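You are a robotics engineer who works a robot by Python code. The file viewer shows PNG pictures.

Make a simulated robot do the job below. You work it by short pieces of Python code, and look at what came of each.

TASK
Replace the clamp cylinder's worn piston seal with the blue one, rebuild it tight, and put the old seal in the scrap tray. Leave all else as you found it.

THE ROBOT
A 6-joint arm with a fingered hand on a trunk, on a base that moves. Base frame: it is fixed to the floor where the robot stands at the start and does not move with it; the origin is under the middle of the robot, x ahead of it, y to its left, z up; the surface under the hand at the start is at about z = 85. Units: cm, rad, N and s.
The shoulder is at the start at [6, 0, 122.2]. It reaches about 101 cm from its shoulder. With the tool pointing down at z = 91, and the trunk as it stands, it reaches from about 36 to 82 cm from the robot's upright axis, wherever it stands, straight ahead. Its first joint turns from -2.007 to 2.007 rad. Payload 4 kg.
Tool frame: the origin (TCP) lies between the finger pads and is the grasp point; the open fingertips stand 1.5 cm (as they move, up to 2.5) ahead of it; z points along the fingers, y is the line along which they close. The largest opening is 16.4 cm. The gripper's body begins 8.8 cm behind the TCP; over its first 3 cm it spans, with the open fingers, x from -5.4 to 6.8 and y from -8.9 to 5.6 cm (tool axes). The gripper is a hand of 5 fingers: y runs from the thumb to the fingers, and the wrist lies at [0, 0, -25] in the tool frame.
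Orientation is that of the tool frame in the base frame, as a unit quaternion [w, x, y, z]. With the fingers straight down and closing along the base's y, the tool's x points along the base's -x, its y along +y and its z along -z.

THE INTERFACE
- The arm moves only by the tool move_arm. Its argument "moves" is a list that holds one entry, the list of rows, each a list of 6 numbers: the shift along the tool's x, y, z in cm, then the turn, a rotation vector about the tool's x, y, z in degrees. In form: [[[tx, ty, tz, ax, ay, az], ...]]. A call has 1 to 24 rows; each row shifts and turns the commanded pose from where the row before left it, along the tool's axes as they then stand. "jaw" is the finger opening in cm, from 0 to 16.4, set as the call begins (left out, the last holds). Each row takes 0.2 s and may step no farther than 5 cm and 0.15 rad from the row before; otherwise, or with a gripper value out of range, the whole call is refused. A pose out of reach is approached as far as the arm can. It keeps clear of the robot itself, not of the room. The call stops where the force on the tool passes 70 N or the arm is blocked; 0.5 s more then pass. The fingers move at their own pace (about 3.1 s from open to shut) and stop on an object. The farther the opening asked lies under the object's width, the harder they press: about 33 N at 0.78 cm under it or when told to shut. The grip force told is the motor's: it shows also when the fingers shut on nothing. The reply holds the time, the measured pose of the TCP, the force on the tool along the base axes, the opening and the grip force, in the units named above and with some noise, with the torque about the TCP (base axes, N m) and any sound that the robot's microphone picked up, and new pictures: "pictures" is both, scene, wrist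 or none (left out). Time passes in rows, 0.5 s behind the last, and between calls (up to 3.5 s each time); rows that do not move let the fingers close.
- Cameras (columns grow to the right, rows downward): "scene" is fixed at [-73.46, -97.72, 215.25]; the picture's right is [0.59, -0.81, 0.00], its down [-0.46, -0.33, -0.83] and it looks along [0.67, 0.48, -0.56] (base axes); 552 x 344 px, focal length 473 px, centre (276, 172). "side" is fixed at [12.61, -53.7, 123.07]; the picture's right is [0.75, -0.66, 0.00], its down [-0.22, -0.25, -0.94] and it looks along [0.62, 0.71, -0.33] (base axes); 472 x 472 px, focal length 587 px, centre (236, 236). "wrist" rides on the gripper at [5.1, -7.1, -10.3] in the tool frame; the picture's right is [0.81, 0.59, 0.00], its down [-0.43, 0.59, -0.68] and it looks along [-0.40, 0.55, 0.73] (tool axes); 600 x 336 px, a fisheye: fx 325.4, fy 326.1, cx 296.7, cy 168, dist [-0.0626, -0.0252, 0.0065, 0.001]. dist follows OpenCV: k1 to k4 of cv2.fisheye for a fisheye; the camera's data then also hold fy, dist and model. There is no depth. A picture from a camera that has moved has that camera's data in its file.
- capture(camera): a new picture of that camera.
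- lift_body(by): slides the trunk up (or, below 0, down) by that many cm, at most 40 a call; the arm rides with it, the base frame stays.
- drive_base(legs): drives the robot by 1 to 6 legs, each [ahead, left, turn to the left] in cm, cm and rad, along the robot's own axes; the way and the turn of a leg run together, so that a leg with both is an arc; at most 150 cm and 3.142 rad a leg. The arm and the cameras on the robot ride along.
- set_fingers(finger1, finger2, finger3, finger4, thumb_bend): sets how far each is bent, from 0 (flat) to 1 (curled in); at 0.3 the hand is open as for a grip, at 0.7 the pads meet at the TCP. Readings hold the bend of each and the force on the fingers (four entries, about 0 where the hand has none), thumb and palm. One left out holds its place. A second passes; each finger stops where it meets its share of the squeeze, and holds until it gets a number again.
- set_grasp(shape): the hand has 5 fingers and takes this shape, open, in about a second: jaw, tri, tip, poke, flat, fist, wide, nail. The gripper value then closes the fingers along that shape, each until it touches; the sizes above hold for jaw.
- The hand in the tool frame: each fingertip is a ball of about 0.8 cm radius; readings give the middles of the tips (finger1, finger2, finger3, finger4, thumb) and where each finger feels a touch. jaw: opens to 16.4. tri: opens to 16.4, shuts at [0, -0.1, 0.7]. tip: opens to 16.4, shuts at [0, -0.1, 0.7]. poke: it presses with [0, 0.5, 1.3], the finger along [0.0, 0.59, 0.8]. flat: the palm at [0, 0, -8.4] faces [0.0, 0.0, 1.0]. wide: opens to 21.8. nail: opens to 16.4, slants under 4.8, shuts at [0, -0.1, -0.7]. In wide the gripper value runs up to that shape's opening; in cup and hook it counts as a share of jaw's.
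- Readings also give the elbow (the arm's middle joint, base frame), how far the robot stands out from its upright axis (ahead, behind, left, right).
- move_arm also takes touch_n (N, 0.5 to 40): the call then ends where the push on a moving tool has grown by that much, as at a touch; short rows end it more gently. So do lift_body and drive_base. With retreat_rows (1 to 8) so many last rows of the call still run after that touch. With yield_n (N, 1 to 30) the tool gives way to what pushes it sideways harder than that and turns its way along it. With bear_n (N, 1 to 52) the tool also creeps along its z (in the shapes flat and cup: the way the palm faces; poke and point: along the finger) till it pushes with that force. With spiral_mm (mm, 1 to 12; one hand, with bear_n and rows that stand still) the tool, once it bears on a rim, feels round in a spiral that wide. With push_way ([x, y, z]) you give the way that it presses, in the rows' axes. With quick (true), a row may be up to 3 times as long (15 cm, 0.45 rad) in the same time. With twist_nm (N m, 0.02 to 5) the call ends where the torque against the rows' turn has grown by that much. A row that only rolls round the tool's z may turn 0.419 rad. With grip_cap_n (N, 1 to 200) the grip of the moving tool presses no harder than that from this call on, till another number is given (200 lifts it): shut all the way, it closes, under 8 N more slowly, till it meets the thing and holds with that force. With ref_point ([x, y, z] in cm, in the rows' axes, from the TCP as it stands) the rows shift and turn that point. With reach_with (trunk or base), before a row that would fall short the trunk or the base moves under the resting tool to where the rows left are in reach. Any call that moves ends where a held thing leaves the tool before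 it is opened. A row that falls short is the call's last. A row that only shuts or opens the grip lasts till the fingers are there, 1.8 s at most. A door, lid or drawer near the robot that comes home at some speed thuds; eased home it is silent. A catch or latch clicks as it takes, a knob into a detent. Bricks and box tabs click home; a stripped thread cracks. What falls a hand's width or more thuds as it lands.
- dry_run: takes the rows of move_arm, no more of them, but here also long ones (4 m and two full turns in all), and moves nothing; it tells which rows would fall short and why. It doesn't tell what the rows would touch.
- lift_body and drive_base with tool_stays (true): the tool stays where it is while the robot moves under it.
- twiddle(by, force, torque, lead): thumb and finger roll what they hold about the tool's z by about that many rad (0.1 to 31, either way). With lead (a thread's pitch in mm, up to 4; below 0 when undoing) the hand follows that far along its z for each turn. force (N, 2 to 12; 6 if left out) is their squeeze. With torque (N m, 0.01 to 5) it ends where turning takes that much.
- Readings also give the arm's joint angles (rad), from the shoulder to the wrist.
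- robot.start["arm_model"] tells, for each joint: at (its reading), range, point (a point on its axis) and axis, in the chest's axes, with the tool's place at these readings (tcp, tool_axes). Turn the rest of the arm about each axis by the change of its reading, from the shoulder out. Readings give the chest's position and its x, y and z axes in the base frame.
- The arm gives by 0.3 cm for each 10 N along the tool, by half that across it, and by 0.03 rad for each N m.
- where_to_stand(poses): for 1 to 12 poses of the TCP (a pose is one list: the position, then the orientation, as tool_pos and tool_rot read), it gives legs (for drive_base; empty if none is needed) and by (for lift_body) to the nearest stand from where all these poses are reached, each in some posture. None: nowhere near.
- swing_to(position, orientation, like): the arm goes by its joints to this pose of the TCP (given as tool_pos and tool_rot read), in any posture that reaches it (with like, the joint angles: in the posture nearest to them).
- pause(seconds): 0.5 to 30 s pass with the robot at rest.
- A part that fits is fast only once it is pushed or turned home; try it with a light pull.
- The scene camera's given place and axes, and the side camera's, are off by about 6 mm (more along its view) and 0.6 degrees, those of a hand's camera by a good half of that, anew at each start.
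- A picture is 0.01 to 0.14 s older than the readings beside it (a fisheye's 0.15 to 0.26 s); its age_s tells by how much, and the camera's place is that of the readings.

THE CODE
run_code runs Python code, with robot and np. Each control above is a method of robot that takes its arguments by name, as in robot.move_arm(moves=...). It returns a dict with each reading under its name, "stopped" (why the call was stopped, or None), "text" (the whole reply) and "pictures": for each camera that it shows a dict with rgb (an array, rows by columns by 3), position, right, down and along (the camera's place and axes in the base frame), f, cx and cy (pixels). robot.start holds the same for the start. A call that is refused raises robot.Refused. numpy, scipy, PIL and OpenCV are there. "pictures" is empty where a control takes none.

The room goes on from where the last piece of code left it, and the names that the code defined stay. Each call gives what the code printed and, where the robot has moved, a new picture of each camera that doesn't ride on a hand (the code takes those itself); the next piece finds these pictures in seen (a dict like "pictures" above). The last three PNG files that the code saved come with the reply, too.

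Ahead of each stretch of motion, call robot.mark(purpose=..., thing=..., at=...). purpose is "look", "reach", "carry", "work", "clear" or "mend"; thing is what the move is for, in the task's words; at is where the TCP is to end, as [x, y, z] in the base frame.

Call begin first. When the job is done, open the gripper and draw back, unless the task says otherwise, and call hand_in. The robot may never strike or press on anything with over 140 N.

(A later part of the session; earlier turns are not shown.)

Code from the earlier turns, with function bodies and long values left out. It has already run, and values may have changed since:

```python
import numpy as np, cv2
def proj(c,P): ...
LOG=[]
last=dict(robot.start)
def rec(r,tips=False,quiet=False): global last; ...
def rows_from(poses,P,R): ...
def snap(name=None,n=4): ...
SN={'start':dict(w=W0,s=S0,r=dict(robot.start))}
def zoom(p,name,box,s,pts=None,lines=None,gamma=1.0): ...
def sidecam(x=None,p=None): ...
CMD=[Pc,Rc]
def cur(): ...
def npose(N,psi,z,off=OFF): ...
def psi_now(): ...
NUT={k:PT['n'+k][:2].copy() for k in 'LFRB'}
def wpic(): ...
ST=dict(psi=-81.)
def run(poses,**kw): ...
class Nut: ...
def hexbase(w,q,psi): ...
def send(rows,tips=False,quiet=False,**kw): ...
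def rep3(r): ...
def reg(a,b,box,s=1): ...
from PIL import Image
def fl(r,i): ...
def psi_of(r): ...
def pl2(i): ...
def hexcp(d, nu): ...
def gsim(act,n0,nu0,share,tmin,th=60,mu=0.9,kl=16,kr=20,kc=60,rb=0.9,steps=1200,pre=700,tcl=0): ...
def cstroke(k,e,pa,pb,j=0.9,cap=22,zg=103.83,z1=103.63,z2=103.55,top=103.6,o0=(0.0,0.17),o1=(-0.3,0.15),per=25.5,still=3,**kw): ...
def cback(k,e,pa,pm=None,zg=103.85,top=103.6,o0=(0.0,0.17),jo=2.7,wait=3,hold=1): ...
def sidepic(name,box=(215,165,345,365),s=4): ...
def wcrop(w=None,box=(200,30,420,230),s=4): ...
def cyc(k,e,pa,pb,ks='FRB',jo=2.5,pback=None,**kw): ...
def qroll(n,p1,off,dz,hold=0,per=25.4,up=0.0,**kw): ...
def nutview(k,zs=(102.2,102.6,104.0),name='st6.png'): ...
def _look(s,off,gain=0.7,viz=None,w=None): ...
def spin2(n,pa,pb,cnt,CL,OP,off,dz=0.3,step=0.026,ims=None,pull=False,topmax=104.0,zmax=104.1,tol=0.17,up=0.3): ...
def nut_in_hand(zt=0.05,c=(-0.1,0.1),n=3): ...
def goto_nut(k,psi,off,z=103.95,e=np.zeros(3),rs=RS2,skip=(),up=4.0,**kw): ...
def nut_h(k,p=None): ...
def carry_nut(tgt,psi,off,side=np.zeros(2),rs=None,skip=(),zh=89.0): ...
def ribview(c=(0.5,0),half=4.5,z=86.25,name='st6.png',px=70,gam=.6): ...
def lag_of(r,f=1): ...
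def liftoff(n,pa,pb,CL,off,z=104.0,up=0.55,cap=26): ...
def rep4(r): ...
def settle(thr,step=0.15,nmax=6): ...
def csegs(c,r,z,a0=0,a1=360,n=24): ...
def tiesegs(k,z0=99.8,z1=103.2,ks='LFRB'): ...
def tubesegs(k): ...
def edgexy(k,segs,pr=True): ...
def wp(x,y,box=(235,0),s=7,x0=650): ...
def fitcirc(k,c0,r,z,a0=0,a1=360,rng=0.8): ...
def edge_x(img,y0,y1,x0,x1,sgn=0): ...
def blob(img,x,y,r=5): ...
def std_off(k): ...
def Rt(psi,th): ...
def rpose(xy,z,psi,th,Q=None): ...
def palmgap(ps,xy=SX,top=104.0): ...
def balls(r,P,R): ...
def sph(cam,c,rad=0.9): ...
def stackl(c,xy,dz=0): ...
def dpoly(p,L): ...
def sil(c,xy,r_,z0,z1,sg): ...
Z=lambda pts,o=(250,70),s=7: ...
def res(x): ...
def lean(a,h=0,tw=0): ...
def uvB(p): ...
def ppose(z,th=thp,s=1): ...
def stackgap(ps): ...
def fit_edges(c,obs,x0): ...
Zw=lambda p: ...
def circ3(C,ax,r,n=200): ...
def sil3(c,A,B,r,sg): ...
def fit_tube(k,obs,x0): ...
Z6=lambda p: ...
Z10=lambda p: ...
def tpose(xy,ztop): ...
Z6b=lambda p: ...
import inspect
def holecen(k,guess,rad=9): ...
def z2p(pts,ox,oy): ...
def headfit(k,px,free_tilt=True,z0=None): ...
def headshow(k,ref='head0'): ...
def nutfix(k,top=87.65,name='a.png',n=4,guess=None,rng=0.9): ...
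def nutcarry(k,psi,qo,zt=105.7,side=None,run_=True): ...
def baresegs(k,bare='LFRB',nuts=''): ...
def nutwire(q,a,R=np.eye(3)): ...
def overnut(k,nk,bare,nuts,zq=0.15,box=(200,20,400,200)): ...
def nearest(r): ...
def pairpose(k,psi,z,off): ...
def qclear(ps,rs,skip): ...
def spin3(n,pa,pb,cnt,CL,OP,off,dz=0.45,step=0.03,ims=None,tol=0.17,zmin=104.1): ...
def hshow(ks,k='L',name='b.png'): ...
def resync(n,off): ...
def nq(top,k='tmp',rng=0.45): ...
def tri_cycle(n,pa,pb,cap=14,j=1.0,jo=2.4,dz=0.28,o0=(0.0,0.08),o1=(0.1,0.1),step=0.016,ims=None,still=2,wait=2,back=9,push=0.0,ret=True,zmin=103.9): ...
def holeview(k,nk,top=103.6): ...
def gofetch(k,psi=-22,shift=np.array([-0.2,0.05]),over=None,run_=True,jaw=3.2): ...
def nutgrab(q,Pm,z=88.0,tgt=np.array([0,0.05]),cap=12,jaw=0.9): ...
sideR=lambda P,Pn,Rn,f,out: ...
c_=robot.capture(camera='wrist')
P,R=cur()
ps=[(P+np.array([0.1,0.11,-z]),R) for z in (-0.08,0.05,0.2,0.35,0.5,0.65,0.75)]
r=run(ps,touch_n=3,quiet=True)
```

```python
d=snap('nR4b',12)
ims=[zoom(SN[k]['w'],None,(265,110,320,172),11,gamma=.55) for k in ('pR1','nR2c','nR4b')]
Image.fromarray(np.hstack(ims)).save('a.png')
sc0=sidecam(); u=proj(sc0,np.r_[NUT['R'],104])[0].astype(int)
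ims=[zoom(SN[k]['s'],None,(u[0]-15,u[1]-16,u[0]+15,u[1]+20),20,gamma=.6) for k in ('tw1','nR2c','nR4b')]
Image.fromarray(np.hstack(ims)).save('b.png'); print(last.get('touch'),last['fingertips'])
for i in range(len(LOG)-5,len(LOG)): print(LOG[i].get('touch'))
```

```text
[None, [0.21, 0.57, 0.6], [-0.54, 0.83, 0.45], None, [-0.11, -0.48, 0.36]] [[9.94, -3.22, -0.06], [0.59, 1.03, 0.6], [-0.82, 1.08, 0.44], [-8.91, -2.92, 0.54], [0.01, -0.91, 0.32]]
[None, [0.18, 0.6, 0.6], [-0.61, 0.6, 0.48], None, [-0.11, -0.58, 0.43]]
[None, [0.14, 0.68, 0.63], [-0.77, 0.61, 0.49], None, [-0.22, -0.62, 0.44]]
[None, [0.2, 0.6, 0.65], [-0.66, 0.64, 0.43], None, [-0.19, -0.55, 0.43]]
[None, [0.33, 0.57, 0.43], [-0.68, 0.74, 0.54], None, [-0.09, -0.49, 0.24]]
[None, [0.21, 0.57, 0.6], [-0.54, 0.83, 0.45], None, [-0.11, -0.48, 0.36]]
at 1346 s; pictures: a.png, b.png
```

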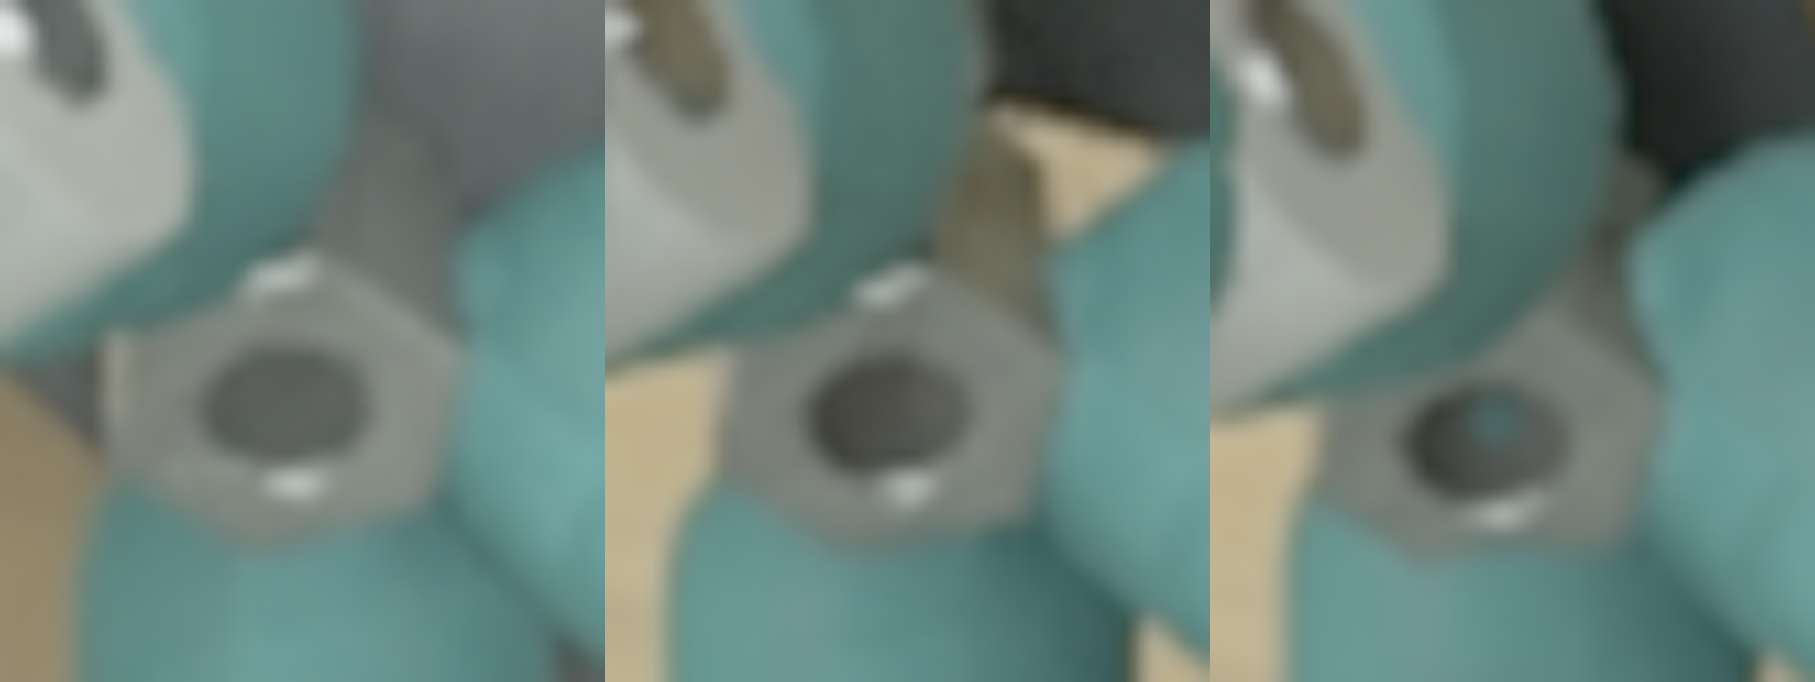

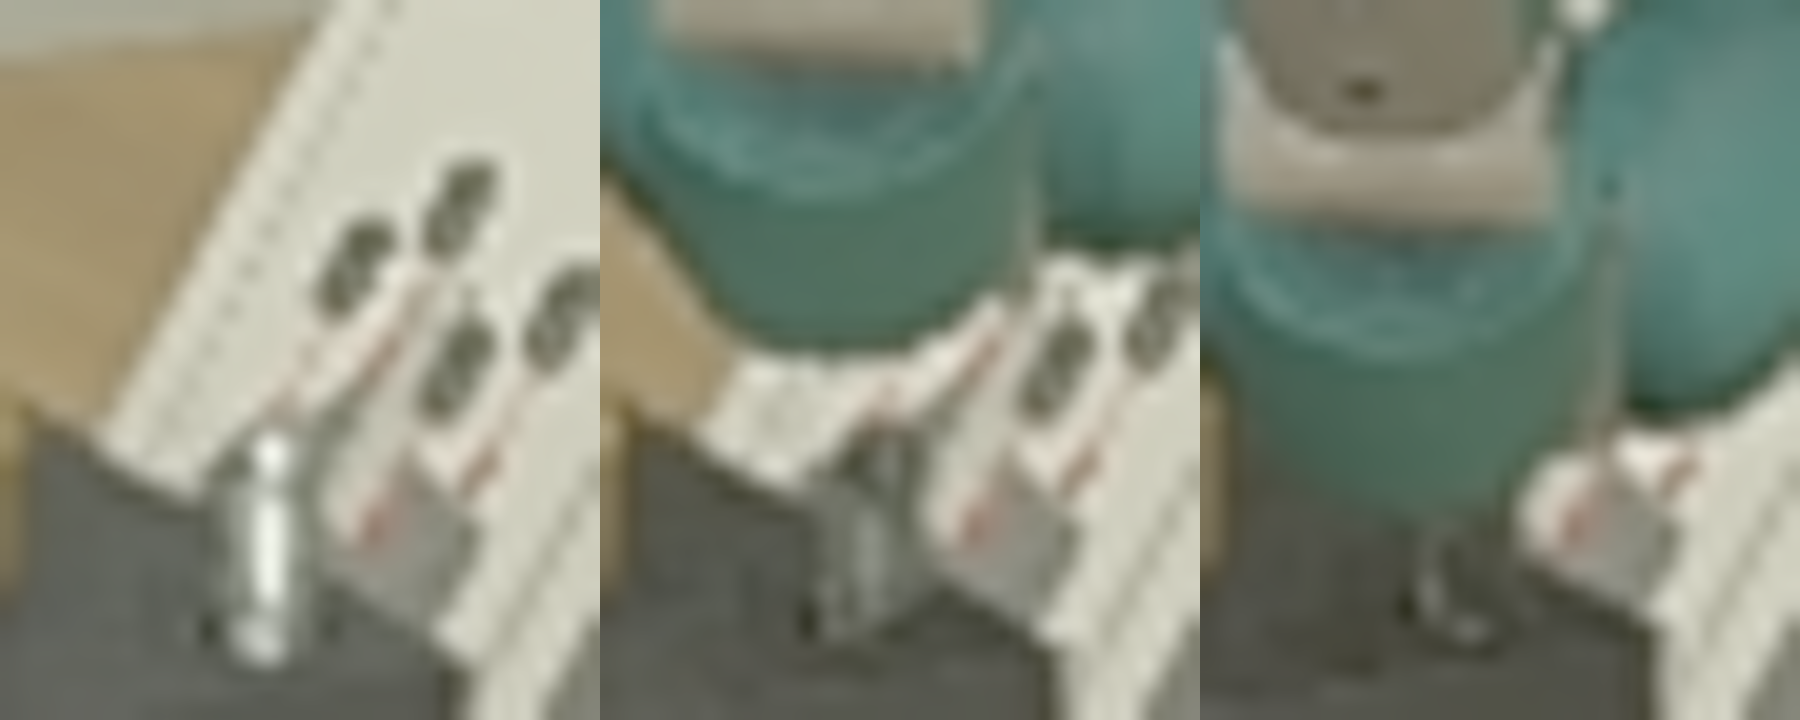

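```python
robot.mark(purpose='work',thing='right tie-rod nut',at=[59.3,-12.5,104.1])
P,R=cur(); oq=np.array([-0.27,0.12,0]); c0=P+R@oq; p0=psi_now()
ps=[npose(c0+np.array([-0.06,0.05,0]),p0-4*i,P[2]-z,oq) for i,z in enumerate((-0.03,0.1,0.22,0.34,0.46,0.58,0.68))]
r=run(ps,touch_n=4.5,quiet=True); rep3(r); print(r['tool_pos'],psi_now())
d=snap('nR5'); q,dxy,e=overnut('nR5','R','FRB','L',zq=0.07)
```

```text
t 1347.9 w 1.24 F [0.9, -0.6, -1.9] Mz 0.01 ff [1.5, 4.7, 4.2] lag [6, -4] rho [1.19 1.43 0.9 ] z [0.6  0.55 0.41]  
[59.37, -12.32, 103.92] -78.92224712888427
edgefit nR5 shift [ 0.11 -0.07  0.08] score 0.67 vs CMD [ 0.16 -0.04 -0.02]
nut q [-0.3   0.13  0.07] 0 sc 6.1 nut top [ 59.63 -12.56 103.91] to rod [-0.06  0.03] e [ 0.16 -0.04 -0.02]
at 1348 s; pictures: scene, side, a.png, b.png
```

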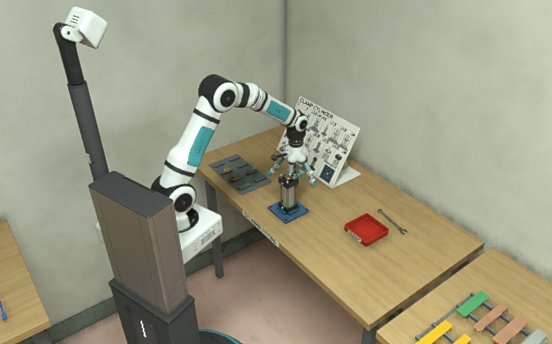

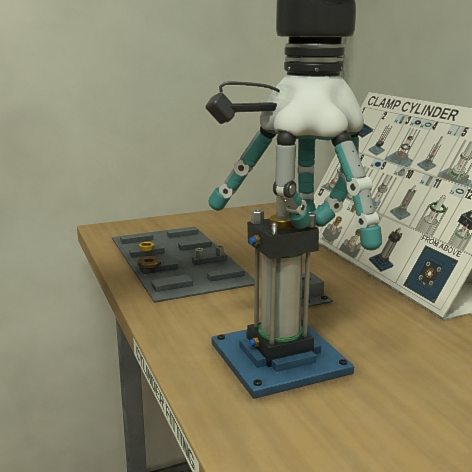

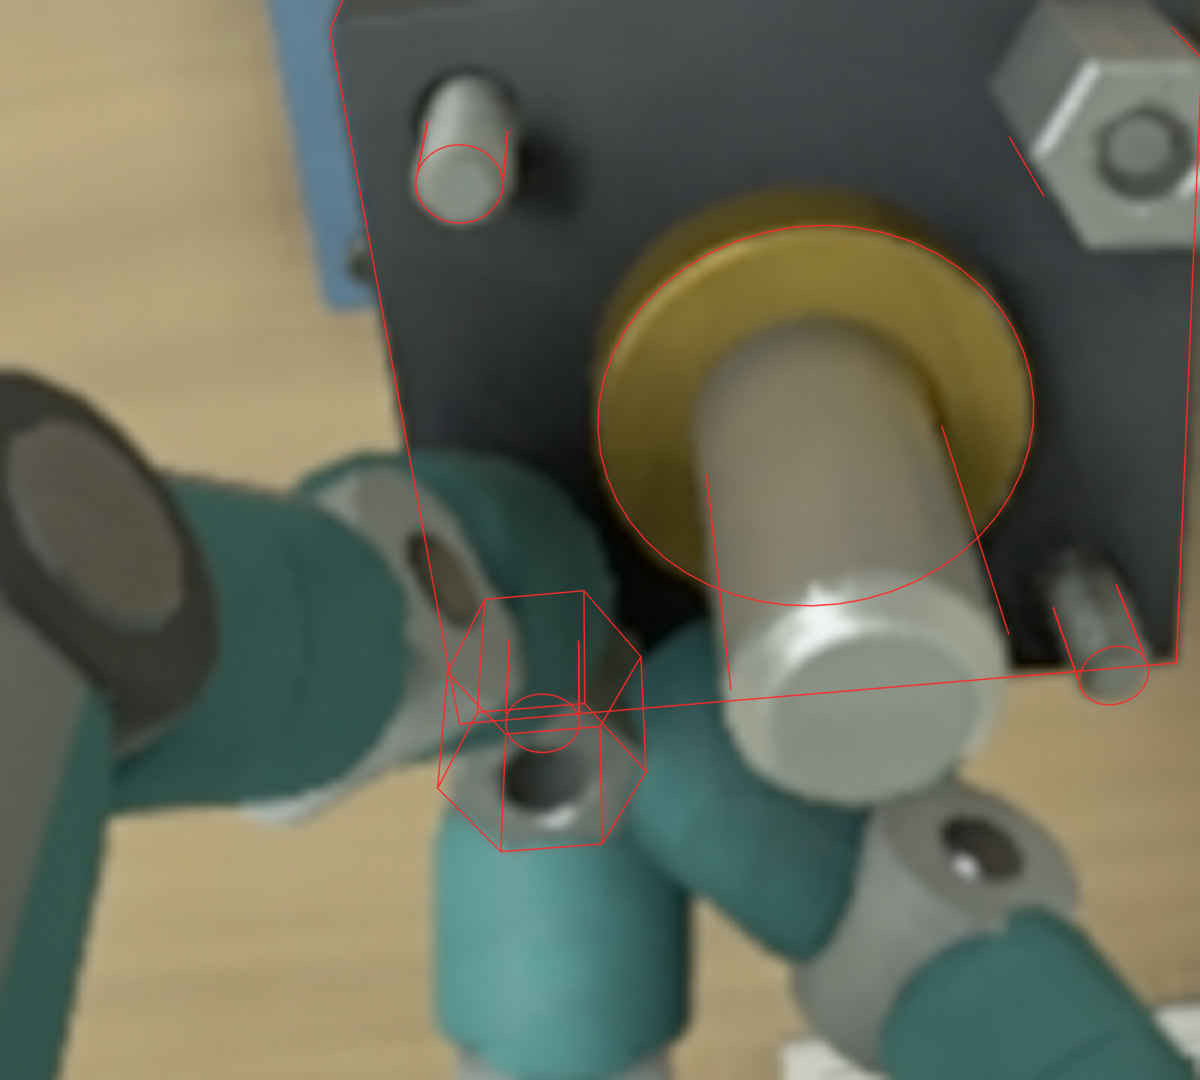

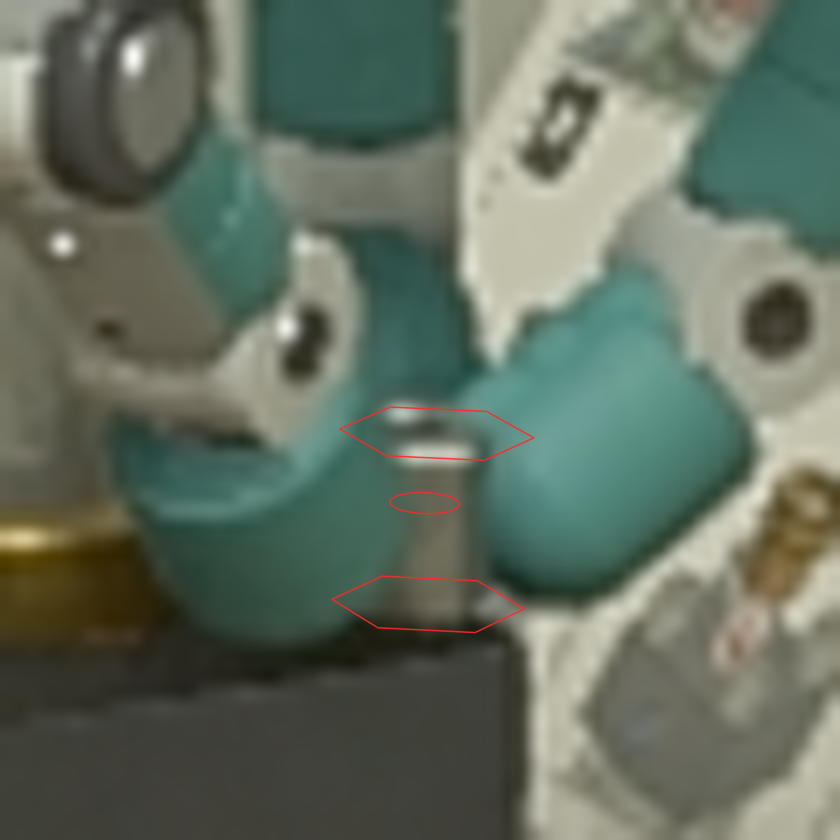

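```python
P,R=cur(); oq=np.array([-0.3,0.12,0]); c0=P+R@oq
r=send(rows_from([npose(c0,-91,P[2],oq),npose(c0,-103,P[2],oq)],P,R),quiet=True,quick=True,grip_cap_n=24); rep3(r); ST['psi']=-103.
OFe=np.array([-0.45,0.0,0]); CLe={'finger3':0.752,'thumb_bend':0.694}; OPe={'finger3':0.646,'thumb_bend':0.662}
r=rec(robot.set_fingers(finger1=.05,finger2=.1,finger4=.05,**OPe),quiet=True); print(r['fingertips'],r['force'],r['finger forces'])
nR=Nut('R',top=104.0); nR.d={-103:c0[:2]-NUT['R']}
d=snap('nR6'); print(nR.look(OFe,0.7),nR.zb)
zoom(d['w'],'a.png',(220,60,380,220),5,gamma=.75); hshow(['nR6','start'],'R')
print([ (p,qclear([npose(NUT['R'],p,104.45,OFe)],[11.7,11.4,1.85,11.5,1.6],('nR','tR'))) for p in (15,11,6,0,-98,-103,-108)])
```

```text
t 1348.9 w 1.31 F [2.1, 0.8, -4.0] Mz 0.05 ff [6.9, 10.4, 12.8] lag [2, -5] rho [1.09 1.29 0.85] z [0.62 0.45 0.3 ]  
[[11.08, -3.61, -0.94], [3.27, 4.54, 1.57], [-1.14, 1.71, 0.65], [-11.16, -3.6, -1.03], [0.07, -1.77, 0.69]] [0.6, -0.2, 0.7] [0.0, 0.1, 0.0, 0.1, 0.5, 0.0]
[-0.15  0.07] -0.01856251813424592
[(15, -0.15), (11, -0.07), (6, 0.04), (0, 0.19), (-98, -0.04), (-103, -0.14), (-108, -0.2)]
at 1350 s; pictures: scene, side, a.png, b.png
```

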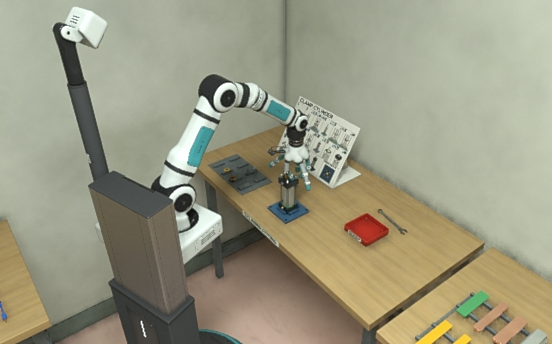

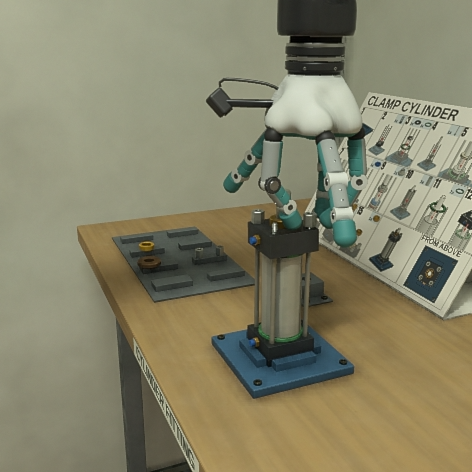

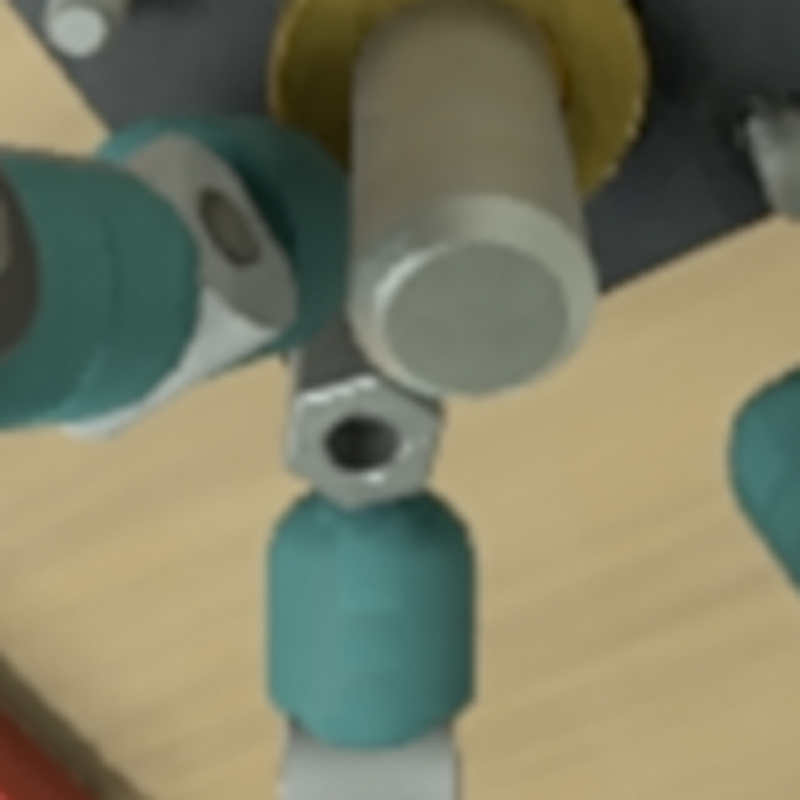

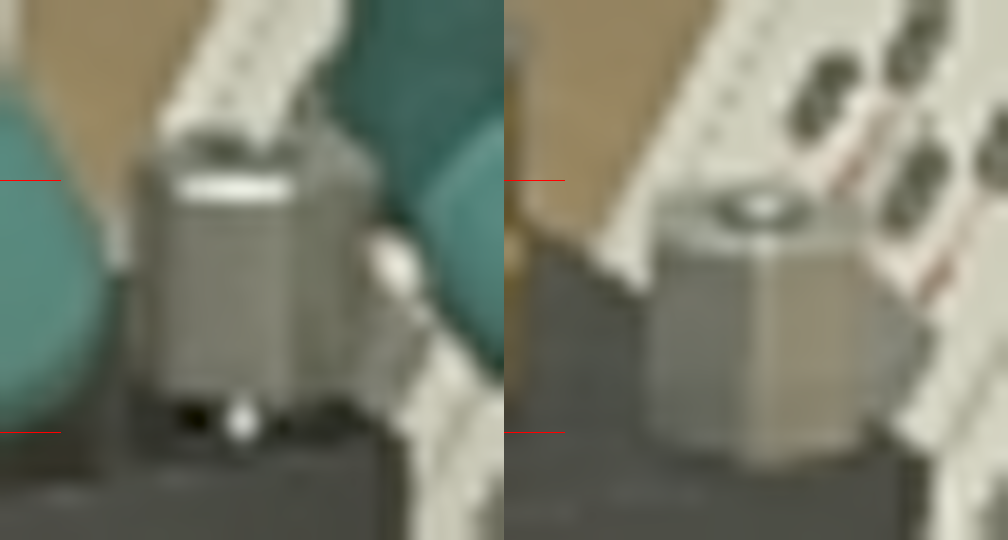

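```python
def spin4(n,pa,pb,cnt,CL,OP,off,dz=0.45,step=0.03,ims=None,tol=0.2,zmin=104.1):
    f=[j for j in(1,2) if 'finger%d'%(j+1) in CL][0]; n.keep=(pa,pb); n.at(pa); n.at(pb)
    for i in range(cnt):
        d=lambda:max(dz,zmin-n.top)
        if abs(ST['psi']-pa)>1: qroll(n,pa,off,d(),hold=1)
        w=wpic(); q0=n.look(off,0.6,None,w)
        hb=lambda w,q:None if q is None else round(float(hexbase(w,np.r_[q,CMD[0][2]+n.zb-n.top],ST['psi'])[0]))
        a0=hb(w,q0)
        if q0 is not None and np.linalg.norm(q0-off[:2])>tol:
            n.look(off,0.6); qroll(n,pa,off,d(),hold=1); print('   corrected',q0.round(2),n.look(off,0.3))
        r0=rec(robot.set_fingers(**CL),quiet=True); w0=wpic()
        n.top=max(103.6,n.top-step); r=qroll(n,pb,off,d()); n.cnt=getattr(n,'cnt',0)+1
        lag=fl(r,f)[1]
        r2=rec(robot.set_fingers(**OP),quiet=True); w2=wpic()
        if r['stopped']: resync(n,off); q1=None; a1=None
        else: q1=n.look(off,0.6,None,w2); a1=hb(w2,q1)
        if ims is not None: ims.append(np.vstack([zoom(x,None,(250,105,330,180),2.6,gamma=.7) for x in (w,w0,w2)]))
        print(n.k,n.cnt,'t',r['time_s'],'F0',r0['force'],'ff0',r0['finger forces'][f],r0['finger forces'][4],'F',r['force'],'Mz',r['moment'][2],'ff',r['finger forces'][f],r['finger forces'][4],'rho %.2f %.2f lag %.2f'%(fl(r,f)[0],fl(r,4)[0],lag),'hex',a0,a1,'q',None if q0 is None else q0.round(2),None if q1 is None else q1.round(2),'open',r2['finger forces'][f],r2['finger forces'][4],(r['stopped'] or '')[:50],r.get('heard') or '')
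        if (r['stopped'] and 'held thing' not in r['stopped']) or abs(r['force'][2])>9 or np.hypot(*r['force'][:2])>5.5 or min(fl(r,f)[0],fl(r,4)[0])<0.7: return 'stop'
qroll(nR,-98,OFe,0.45,hold=1)
ims=[]; spin4(nR,10,-104,4,CLe,OPe,OFe,ims=ims)
Image.fromarray(np.hstack(ims)).save('a.png'); d=snap('nR7',8); hshow(['nR6','nR7','start'],'R')
```

```text
corrected [-0.55 -0.25] [-0.45  0.02]
R 1 t 1356.4 F0 [1.4, 0.1, 0.2] ff0 6.5 6.0 F [2.6, -2.2, -0.1] Mz 0.01 ff 6.2 3.9 rho 1.49 1.05 lag -0.08 hex 31 37 q [-0.55 -0.25] [-0.35  0.05] open 0.0 0.0  
R 2 t 1361.8 F0 [1.3, 0.0, 0.3] ff0 6.7 6.7 F [-0.1, -1.8, -0.5] Mz 0.0 ff 6.8 6.8 rho 1.55 0.99 lag -0.05 hex 43 41 q [-0.35 -0.05] [-0.4  -0.05] open 0.0 0.6  
   corrected [-0.65  0.07] [-0.48  0.02]
R 3 t 1367.7 F0 [0.5, 1.8, 0.6] ff0 7.2 5.0 F [0.1, -0.9, 1.4] Mz 0.01 ff 5.8 4.0 rho 1.54 0.96 lag -0.31 hex 44 33 q [-0.65  0.07] [-0.43  0.12] open 0.0 0.2  
R 4 t 1373.1 F0 [2.2, -0.5, -0.3] ff0 6.4 6.9 F [1.5, -2.7, 0.8] Mz 0.06 ff 7.5 5.4 rho 1.59 0.99 lag -0.20 hex 36 37 q [-0.45 -0.05] [-0.38  0.05] open 0.0 0.5
at 1374 s; pictures: scene, side, a.png, b.png
```

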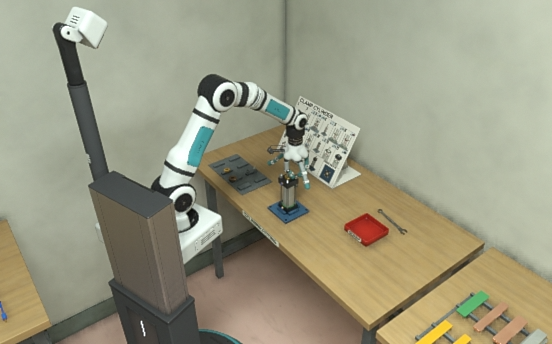

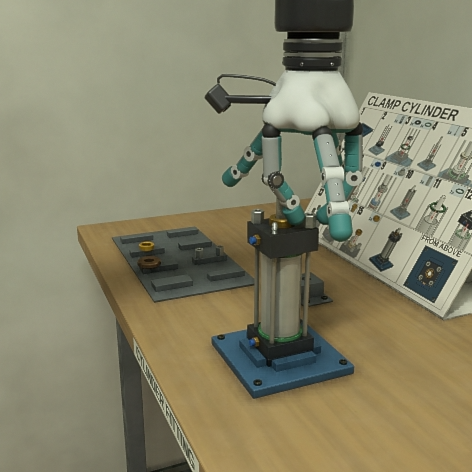

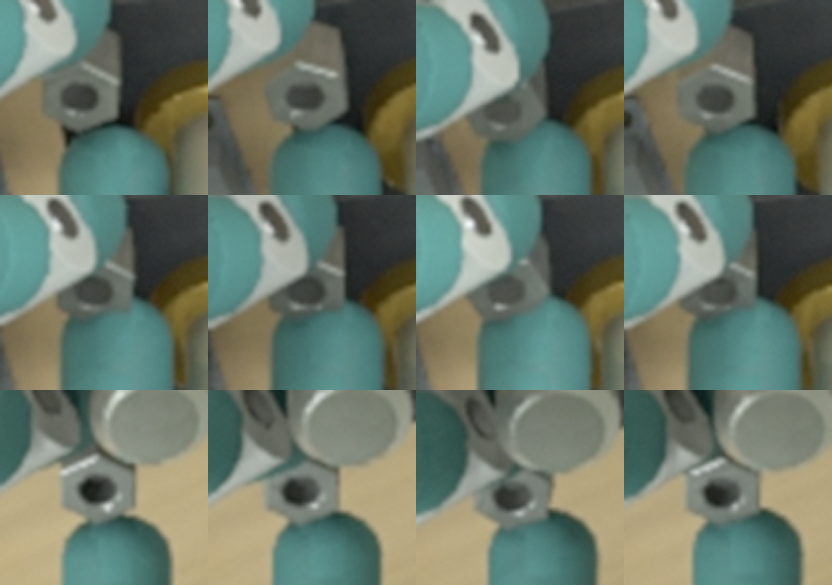

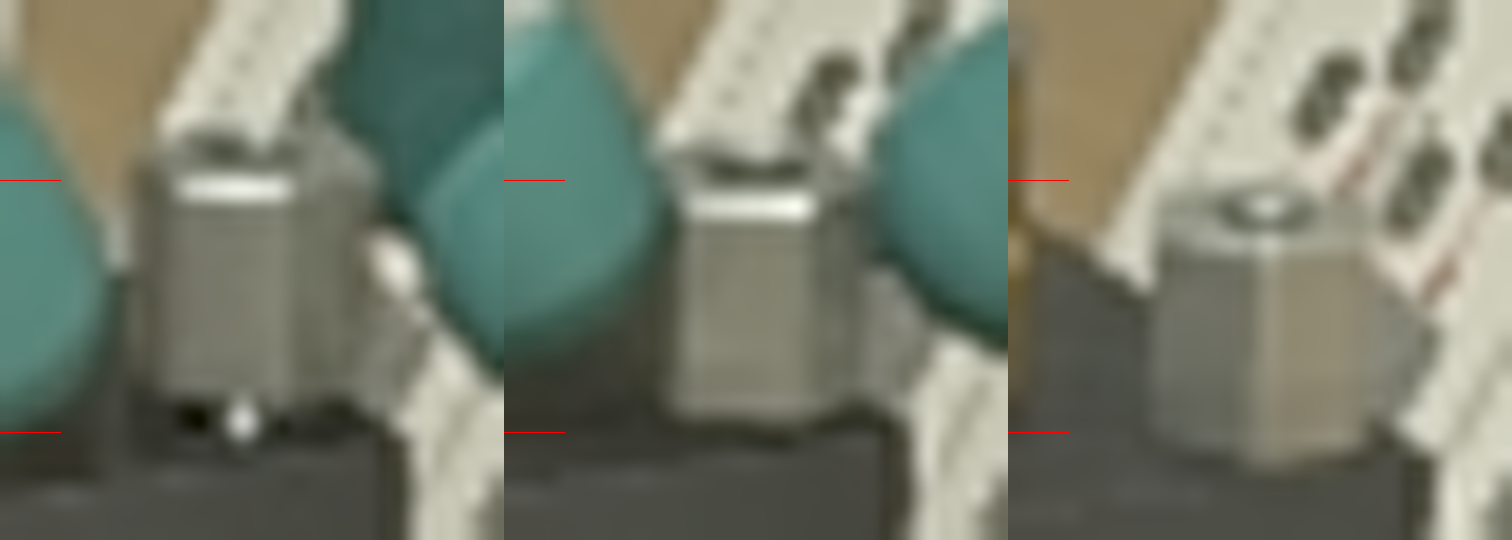

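```python
OFe=np.array([-0.45,0.04,0])
ims=[]; spin4(nR,10,-103,7,CLe,OPe,OFe,ims=ims,dz=0.38,zmin=104.12,tol=0.22)
Image.fromarray(np.hstack(ims)).save('a.png'); d=snap('nR8',8); hshow(['nR7','nR8','start'],'R')
```

```text
R 5 t 1377.0 F0 [1.2, -1.9, -0.5] ff0 7.0 5.6 F [1.6, -1.3, 1.3] Mz 0.03 ff 7.7 5.5 rho 1.46 1.10 lag -0.16 hex 38 36 q [-0.37 -0.  ] [-0.32  0.11] open 0.0 0.2  
R 6 t 1382.4 F0 [1.1, 0.3, -0.4] ff0 5.6 5.5 F [1.5, -2.0, 0.8] Mz 0.07 ff 6.2 4.8 rho 1.62 1.05 lag -0.17 hex 41 40 q [-0.43  0.04] [-0.4   0.06] open 0.6 2.8  
R 7 t 1386.4 F0 [-0.4, -2.2, -0.9] ff0 7.9 7.6 F [0.5, -2.0, -0.1] Mz -0.01 ff 8.2 6.5 rho 1.55 0.84 lag -0.23 hex 37 35 q [-0.46 -0.02] [-0.3   0.11] open 0.1 1.1  
R 8 t 1391.9 F0 [1.4, 0.3, 0.2] ff0 6.6 6.0 F [0.7, -1.9, 0.3] Mz 0.02 ff 6.4 6.1 rho 1.64 0.90 lag -0.17 hex 35 36 q [-0.53  0.04] [-0.4   0.11] open 0.1 2.6  
R 9 t 1396.2 F0 [1.0, -2.3, 0.7] ff0 4.4 2.0 F [1.4, -2.7, 1.4] Mz 0.03 ff 7.8 6.8 rho 1.29 1.20 lag -0.13 hex 35 34 q [-0.56  0.13] [-0.52  0.11] open 0.0 0.0  
resync [-0.02 -0.09] sc 6.2 zb 0.20
R 10 t 1402.5 F0 [2.6, 0.1, -0.7] ff0 6.4 6.3 F [-2.7, 0.8, -0.1] Mz 0.03 ff 5.5 9.3 rho 1.20 0.96 lag -0.13 hex 37 None q [-0.5   0.09] None open 0.1 4.3 stopped in row 5: the held thing left the tool; th 
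   corrected [-0.35  0.29] [-0.4   0.11]
R 11 t 1408.9 F0 [1.5, 0.9, 0.9] ff0 6.6 5.2 F [-2.5, -1.7, 0.1] Mz -0.01 ff 5.8 6.7 rho 1.32 1.11 lag -0.23 hex 8 34 q [-0.35  0.29] [-0.37 -0.09] open 0.0 0.5
at 1410 s; pictures: scene, side, a.png, b.png
```

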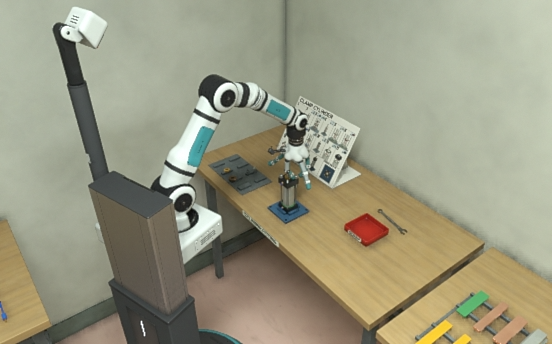

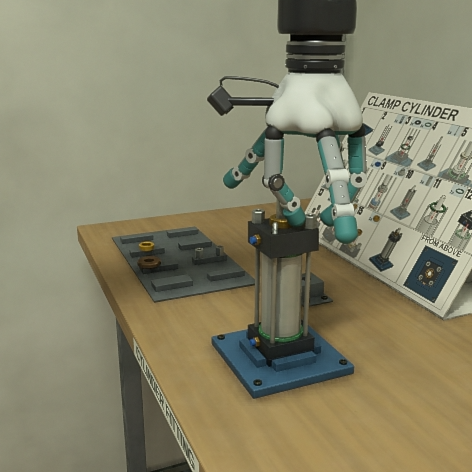

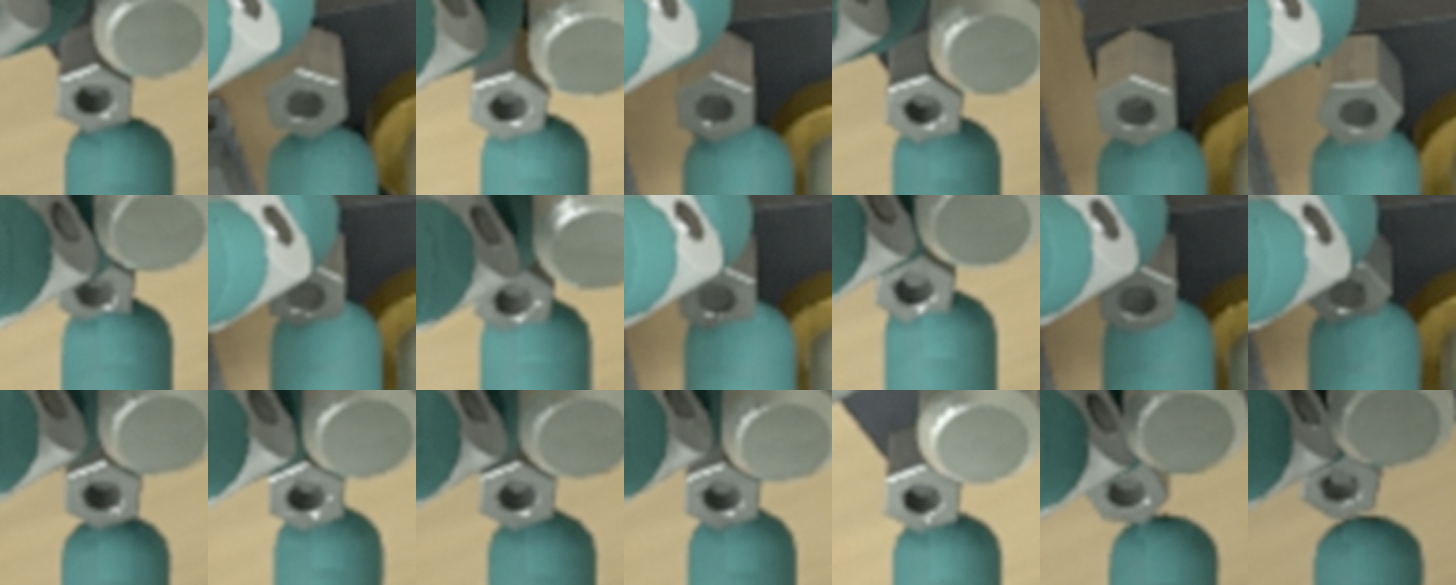

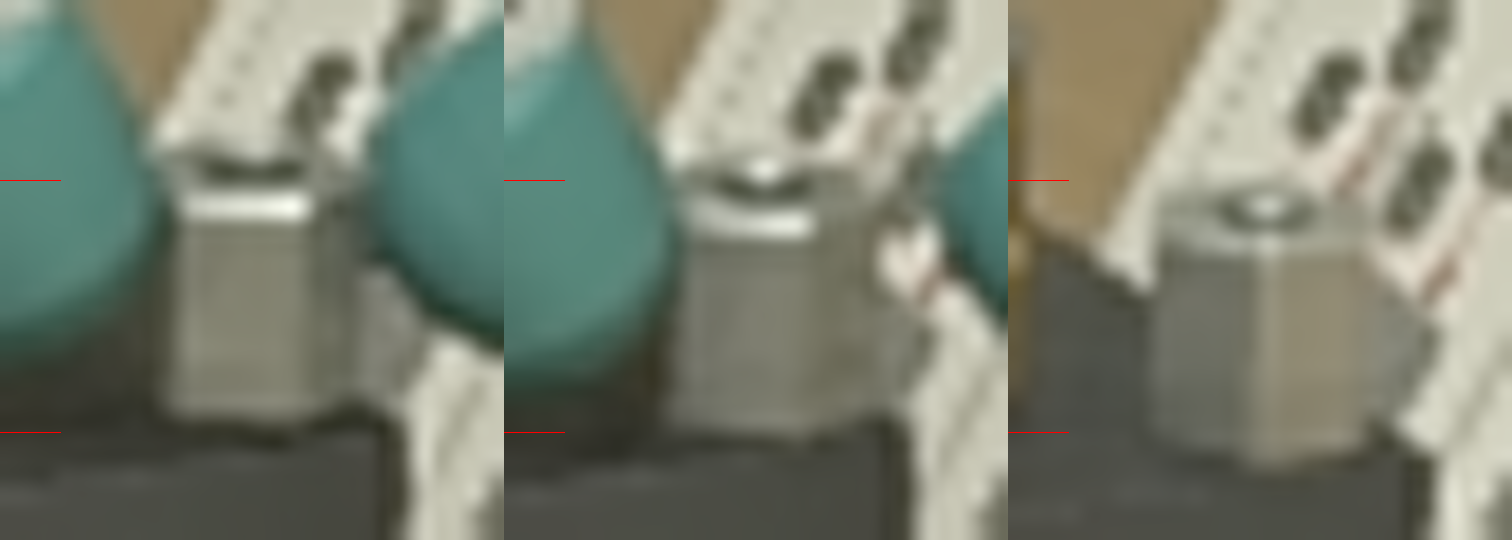

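```python
def spin4(n,pa,pb,cnt,CL,OP,off,dz=0.45,step=0.03,ims=None,tol=0.2,zmin=104.1,offb=None):
    f=[j for j in(1,2) if 'finger%d'%(j+1) in CL][0]; n.keep=(pa,pb); n.at(pa); n.at(pb); offb=off if offb is None else offb
    for i in range(cnt):
        d=lambda:max(dz,zmin-n.top)
        for t in range(3):
            if abs(ST['psi']-pa)<=1: break
            rb=qroll(n,pa,off,d(),hold=1)
            if rb['stopped']:
                print('   return stopped at',round(ST['psi']),rb['stopped'][:60])
                if 'held thing' not in rb['stopped']: return 'stop'
                resync(n,off)
        w=wpic(); q0=n.look(off,0.6,None,w)
        hb=lambda w,q:None if q is None else round(float(hexbase(w,np.r_[q,CMD[0][2]+n.zb-n.top],ST['psi'])[0]))
        a0=hb(w,q0)
        if q0 is not None and np.linalg.norm(q0-off[:2])>tol:
            n.look(off,0.6); qroll(n,pa,off,d(),hold=1); print('   corrected',q0.round(2),n.look(off,0.3))
        r0=rec(robot.set_fingers(**CL),quiet=True); w0=wpic()
        n.top=max(103.6,n.top-step); r=qroll(n,pb,off,d()); n.cnt=getattr(n,'cnt',0)+1
        lag=fl(r,f)[1]
        r2=rec(robot.set_fingers(**OP),quiet=True); w2=wpic()
        if r['stopped']: resync(n,off); q1=None; a1=None
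        else: q1=n.look(off,0.6,None,w2); a1=hb(w2,q1)
        if ims is not None: ims.append(np.vstack([zoom(x,None,(250,105,330,180),2.6,gamma=.7) for x in (w,w0,w2)]))
        print(n.k,n.cnt,'t',r['time_s'],'F0',r0['force'],'ff0',r0['finger forces'][f],r0['finger forces'][4],'F',r['force'],'Mz',r['moment'][2],'ff',r['finger forces'][f],r['finger forces'][4],'rho %.2f %.2f lag %.2f'%(fl(r,f)[0],fl(r,4)[0],lag),'hex',a0,a1,'q',None if q0 is None else q0.round(2),None if q1 is None else q1.round(2),'open',r2['finger forces'][f],r2['finger forces'][4],(r2.get('touch') or [0]*5)[4],(r['stopped'] or '')[:50],r.get('heard') or '')
        if (r['stopped'] and 'held thing' not in r['stopped']) or abs(r['force'][2])>9 or np.hypot(*r['force'][:2])>5.5 or min(fl(r,f)[0],fl(r,4)[0])<0.7: return 'stop'
for i in range(len(LOG)-32,len(LOG)):
    r=LOG[i]
    if r['stopped'] or (r['finger forces'][4]>0.4 and r['finger forces'][2]<1): print(i,r['time_s'],round(psi_of(r)),r['stopped'],r.get('touch'),r['fingertips'][4])
nR.top=103.77; print({k:v.round(2) for k,v in nR.d.items()},nR.zb)
```

```text
889 1374.3 -104 None [None, None, None, None, [-0.08, -0.44, 0.67]] [-0.06, -1.11, 0.64]
890 1375.2 -101 stopped in row 2: the held thing left the tool; the commanded pose is now the measured one [None, None, None, None, [0.46, -1.79, 1.24]] [0.0, -1.78, 0.68]
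897 1383.7 -103 None [None, None, [-0.96, 0.9, 0.82], None, [-0.01, -0.38, 0.71]] [0.04, -0.86, 0.57]
898 1384.5 -96 stopped in row 2: the held thing left the tool; the commanded pose is now the measured one None [0.05, -1.53, 0.58]
901 1387.6 -103 None [None, None, None, None, [-0.06, -0.52, 0.81]] [0.01, -1.06, 0.74]
905 1393.3 -102 None [None, None, None, None, [0.19, -0.84, 0.91]] [0.01, -0.93, 0.72]
906 1394.1 -100 stopped in row 2: the held thing left the tool; the commanded pose is now the measured one [None, None, None, None, [0.54, -1.67, 1.11]] [0.03, -1.81, 0.74]
912 1402.5 -102 stopped in row 5: the held thing left the tool; the commanded pose is now the measured one [None, None, [-0.8, 0.82, 1.18], None, [-0.15, -0.78, 0.61]] [0.02, -0.96, 0.48]
913 1404.1 -102 None [None, None, None, None, [-0.11, -0.73, 0.87]] [-0.05, -0.91, 0.66]
918 1410.1 -103 None [None, None, None, None, [-0.12, -0.63, 0.63]] [0.03, -1.31, 0.66]
{-103: array([0.04, 0.22]), 10: array([0.02, 0.13])} 0.13070918162778525
at 1410 s; pictures: none, as the robot has not moved
```

```python
src=inspect.getsource(spin4).replace("        for t in range(3):\n","        if abs(ST['psi']-pa)>1 and (fl(last,4)[0]<1.35 or last['finger forces'][4]>0.4): rec(robot.pause(seconds=0.5),quiet=True)\n        for t in range(3):\n")
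exec(src); SPIN4SRC=src
nR.d={-100:nR.d[-103].copy(),12:nR.d[10].copy()}
CLe={'finger3':0.752,'thumb_bend':0.691}; OFe=np.array([-0.43,0.03,0])
ims=[]; spin4(nR,12,-100,4,CLe,OPe,OFe,ims=ims,dz=0.38,zmin=104.1,tol=0.22)
Image.fromarray(np.hstack(ims)).save('a.png'); d=snap('nR9',8); hshow(['nR8','nR9','start'],'R')
```

```text
R 12 t 1414.9 F0 [0.3, -0.7, -0.2] ff0 6.2 6.6 F [-2.5, -0.2, -0.8] Mz 0.0 ff 4.9 7.0 rho 1.43 1.11 lag -0.25 hex 29 42 q [-0.43 -0.02] [-0.3  -0.17] open 0.1 0.1 0  
R 13 t 1420.0 F0 [1.1, 0.8, 1.4] ff0 6.7 6.3 F [0.6, -1.4, 0.0] Mz 0.02 ff 4.5 3.2 rho 1.46 1.22 lag -0.34 hex 46 30 q [-0.38  0.03] [-0.38  0.03] open 0.0 3.0 [0.12, -0.66, 0.86]  
R 14 t 1426.3 F0 [1.3, 1.1, 0.3] ff0 7.1 6.3 F [0.4, 2.0, -0.6] Mz 0.04 ff 5.5 5.4 rho 1.59 0.88 lag -0.44 hex 38 17 q [-0.53 -0.02] [-0.43 -0.04] open 0.0 1.0 [0.59, -1.58, 1.23]  
R 15 t 1432.2 F0 [0.6, -1.9, -0.5] ff0 7.0 8.1 F [-1.3, -0.9, -0.6] Mz 0.02 ff 7.1 8.5 rho 1.33 1.02 lag -0.56 hex 16 49 q [-0.25 -0.07] [-0.43 -0.07] open 0.0 0.9 [0.19, -1.01, 0.99]
at 1434 s; pictures: scene, side, a.png, b.png
```

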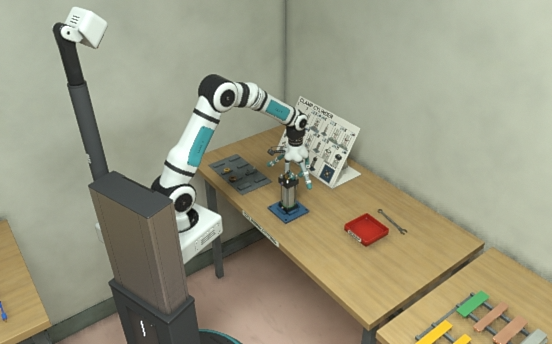

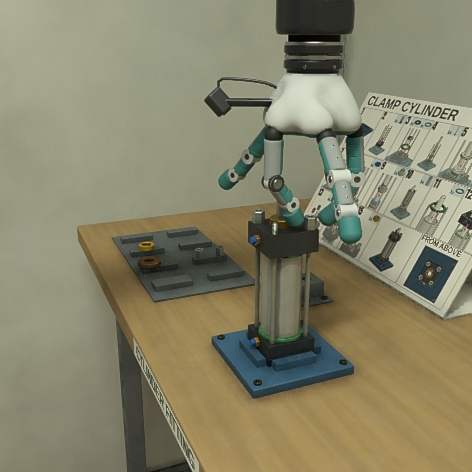

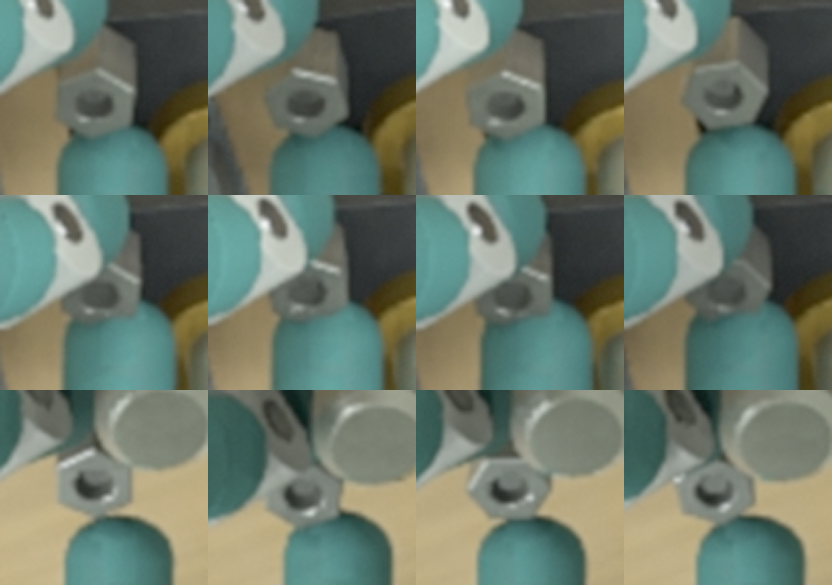

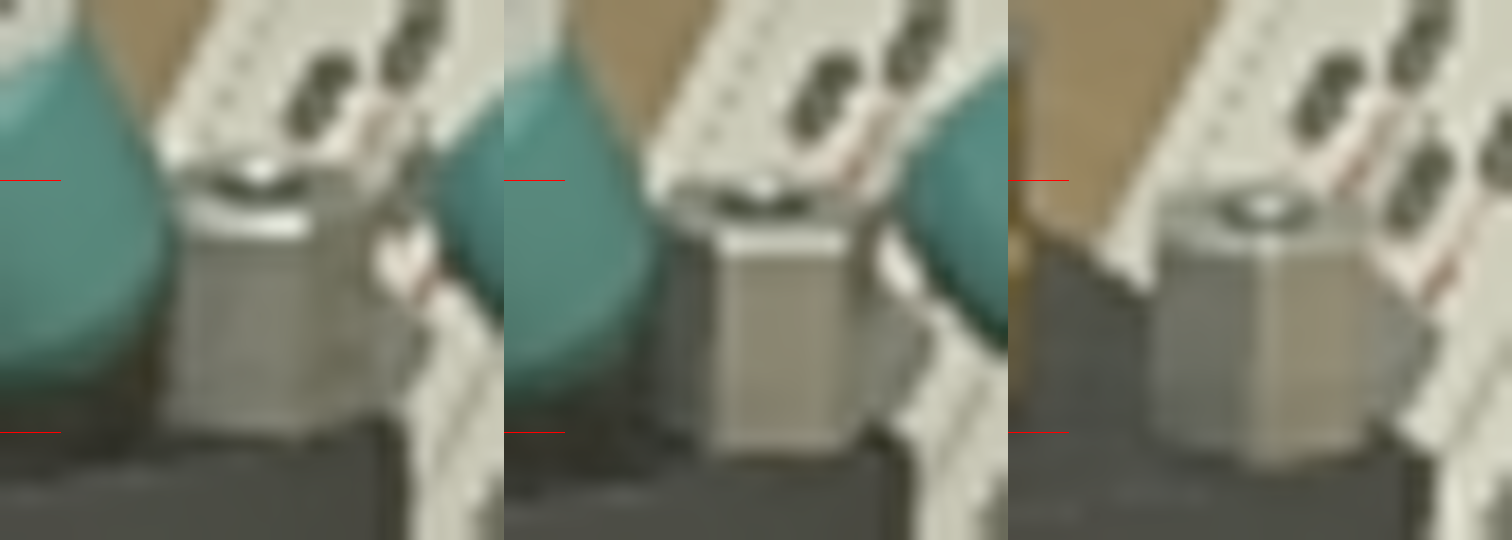

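```python
nR.d={-95:nR.d[-100].copy(),9:nR.d[12].copy()}; nR.top=103.66
ims=[]; spin4(nR,9,-95,2,CLe,OPe,OFe,ims=ims,dz=0.33,zmin=103.98,tol=0.22)
Image.fromarray(np.hstack(ims)).save('a.png'); d=snap('nR10',8); hshow(['nR9','nR10','start'],'R')
```

```text
resync [ 0.2  -0.19] sc 6.3 zb 0.13
R 16 t 1438.7 F0 [2.7, 0.9, -0.2] ff0 7.7 6.8 F [3.3, 2.0, -1.4] Mz 0.01 ff 4.0 2.6 rho 0.88 1.19 lag -0.55 hex 50 None q [-0.38  0.06] None open 0.0 0.9 [0.56, -1.32, 1.12] stopped in row 5: the held thing left the tool; th 
R 17 t 1445.2 F0 [2.1, 0.8, 1.4] ff0 6.4 4.6 F [1.3, 1.6, -0.9] Mz 0.05 ff 5.7 6.6 rho 1.28 0.82 lag -0.71 hex 37 38 q [-0.53  0.11] [-0.43  0.13] open 0.0 0.1 0
at 1446 s; pictures: scene, side, a.png, b.png
```

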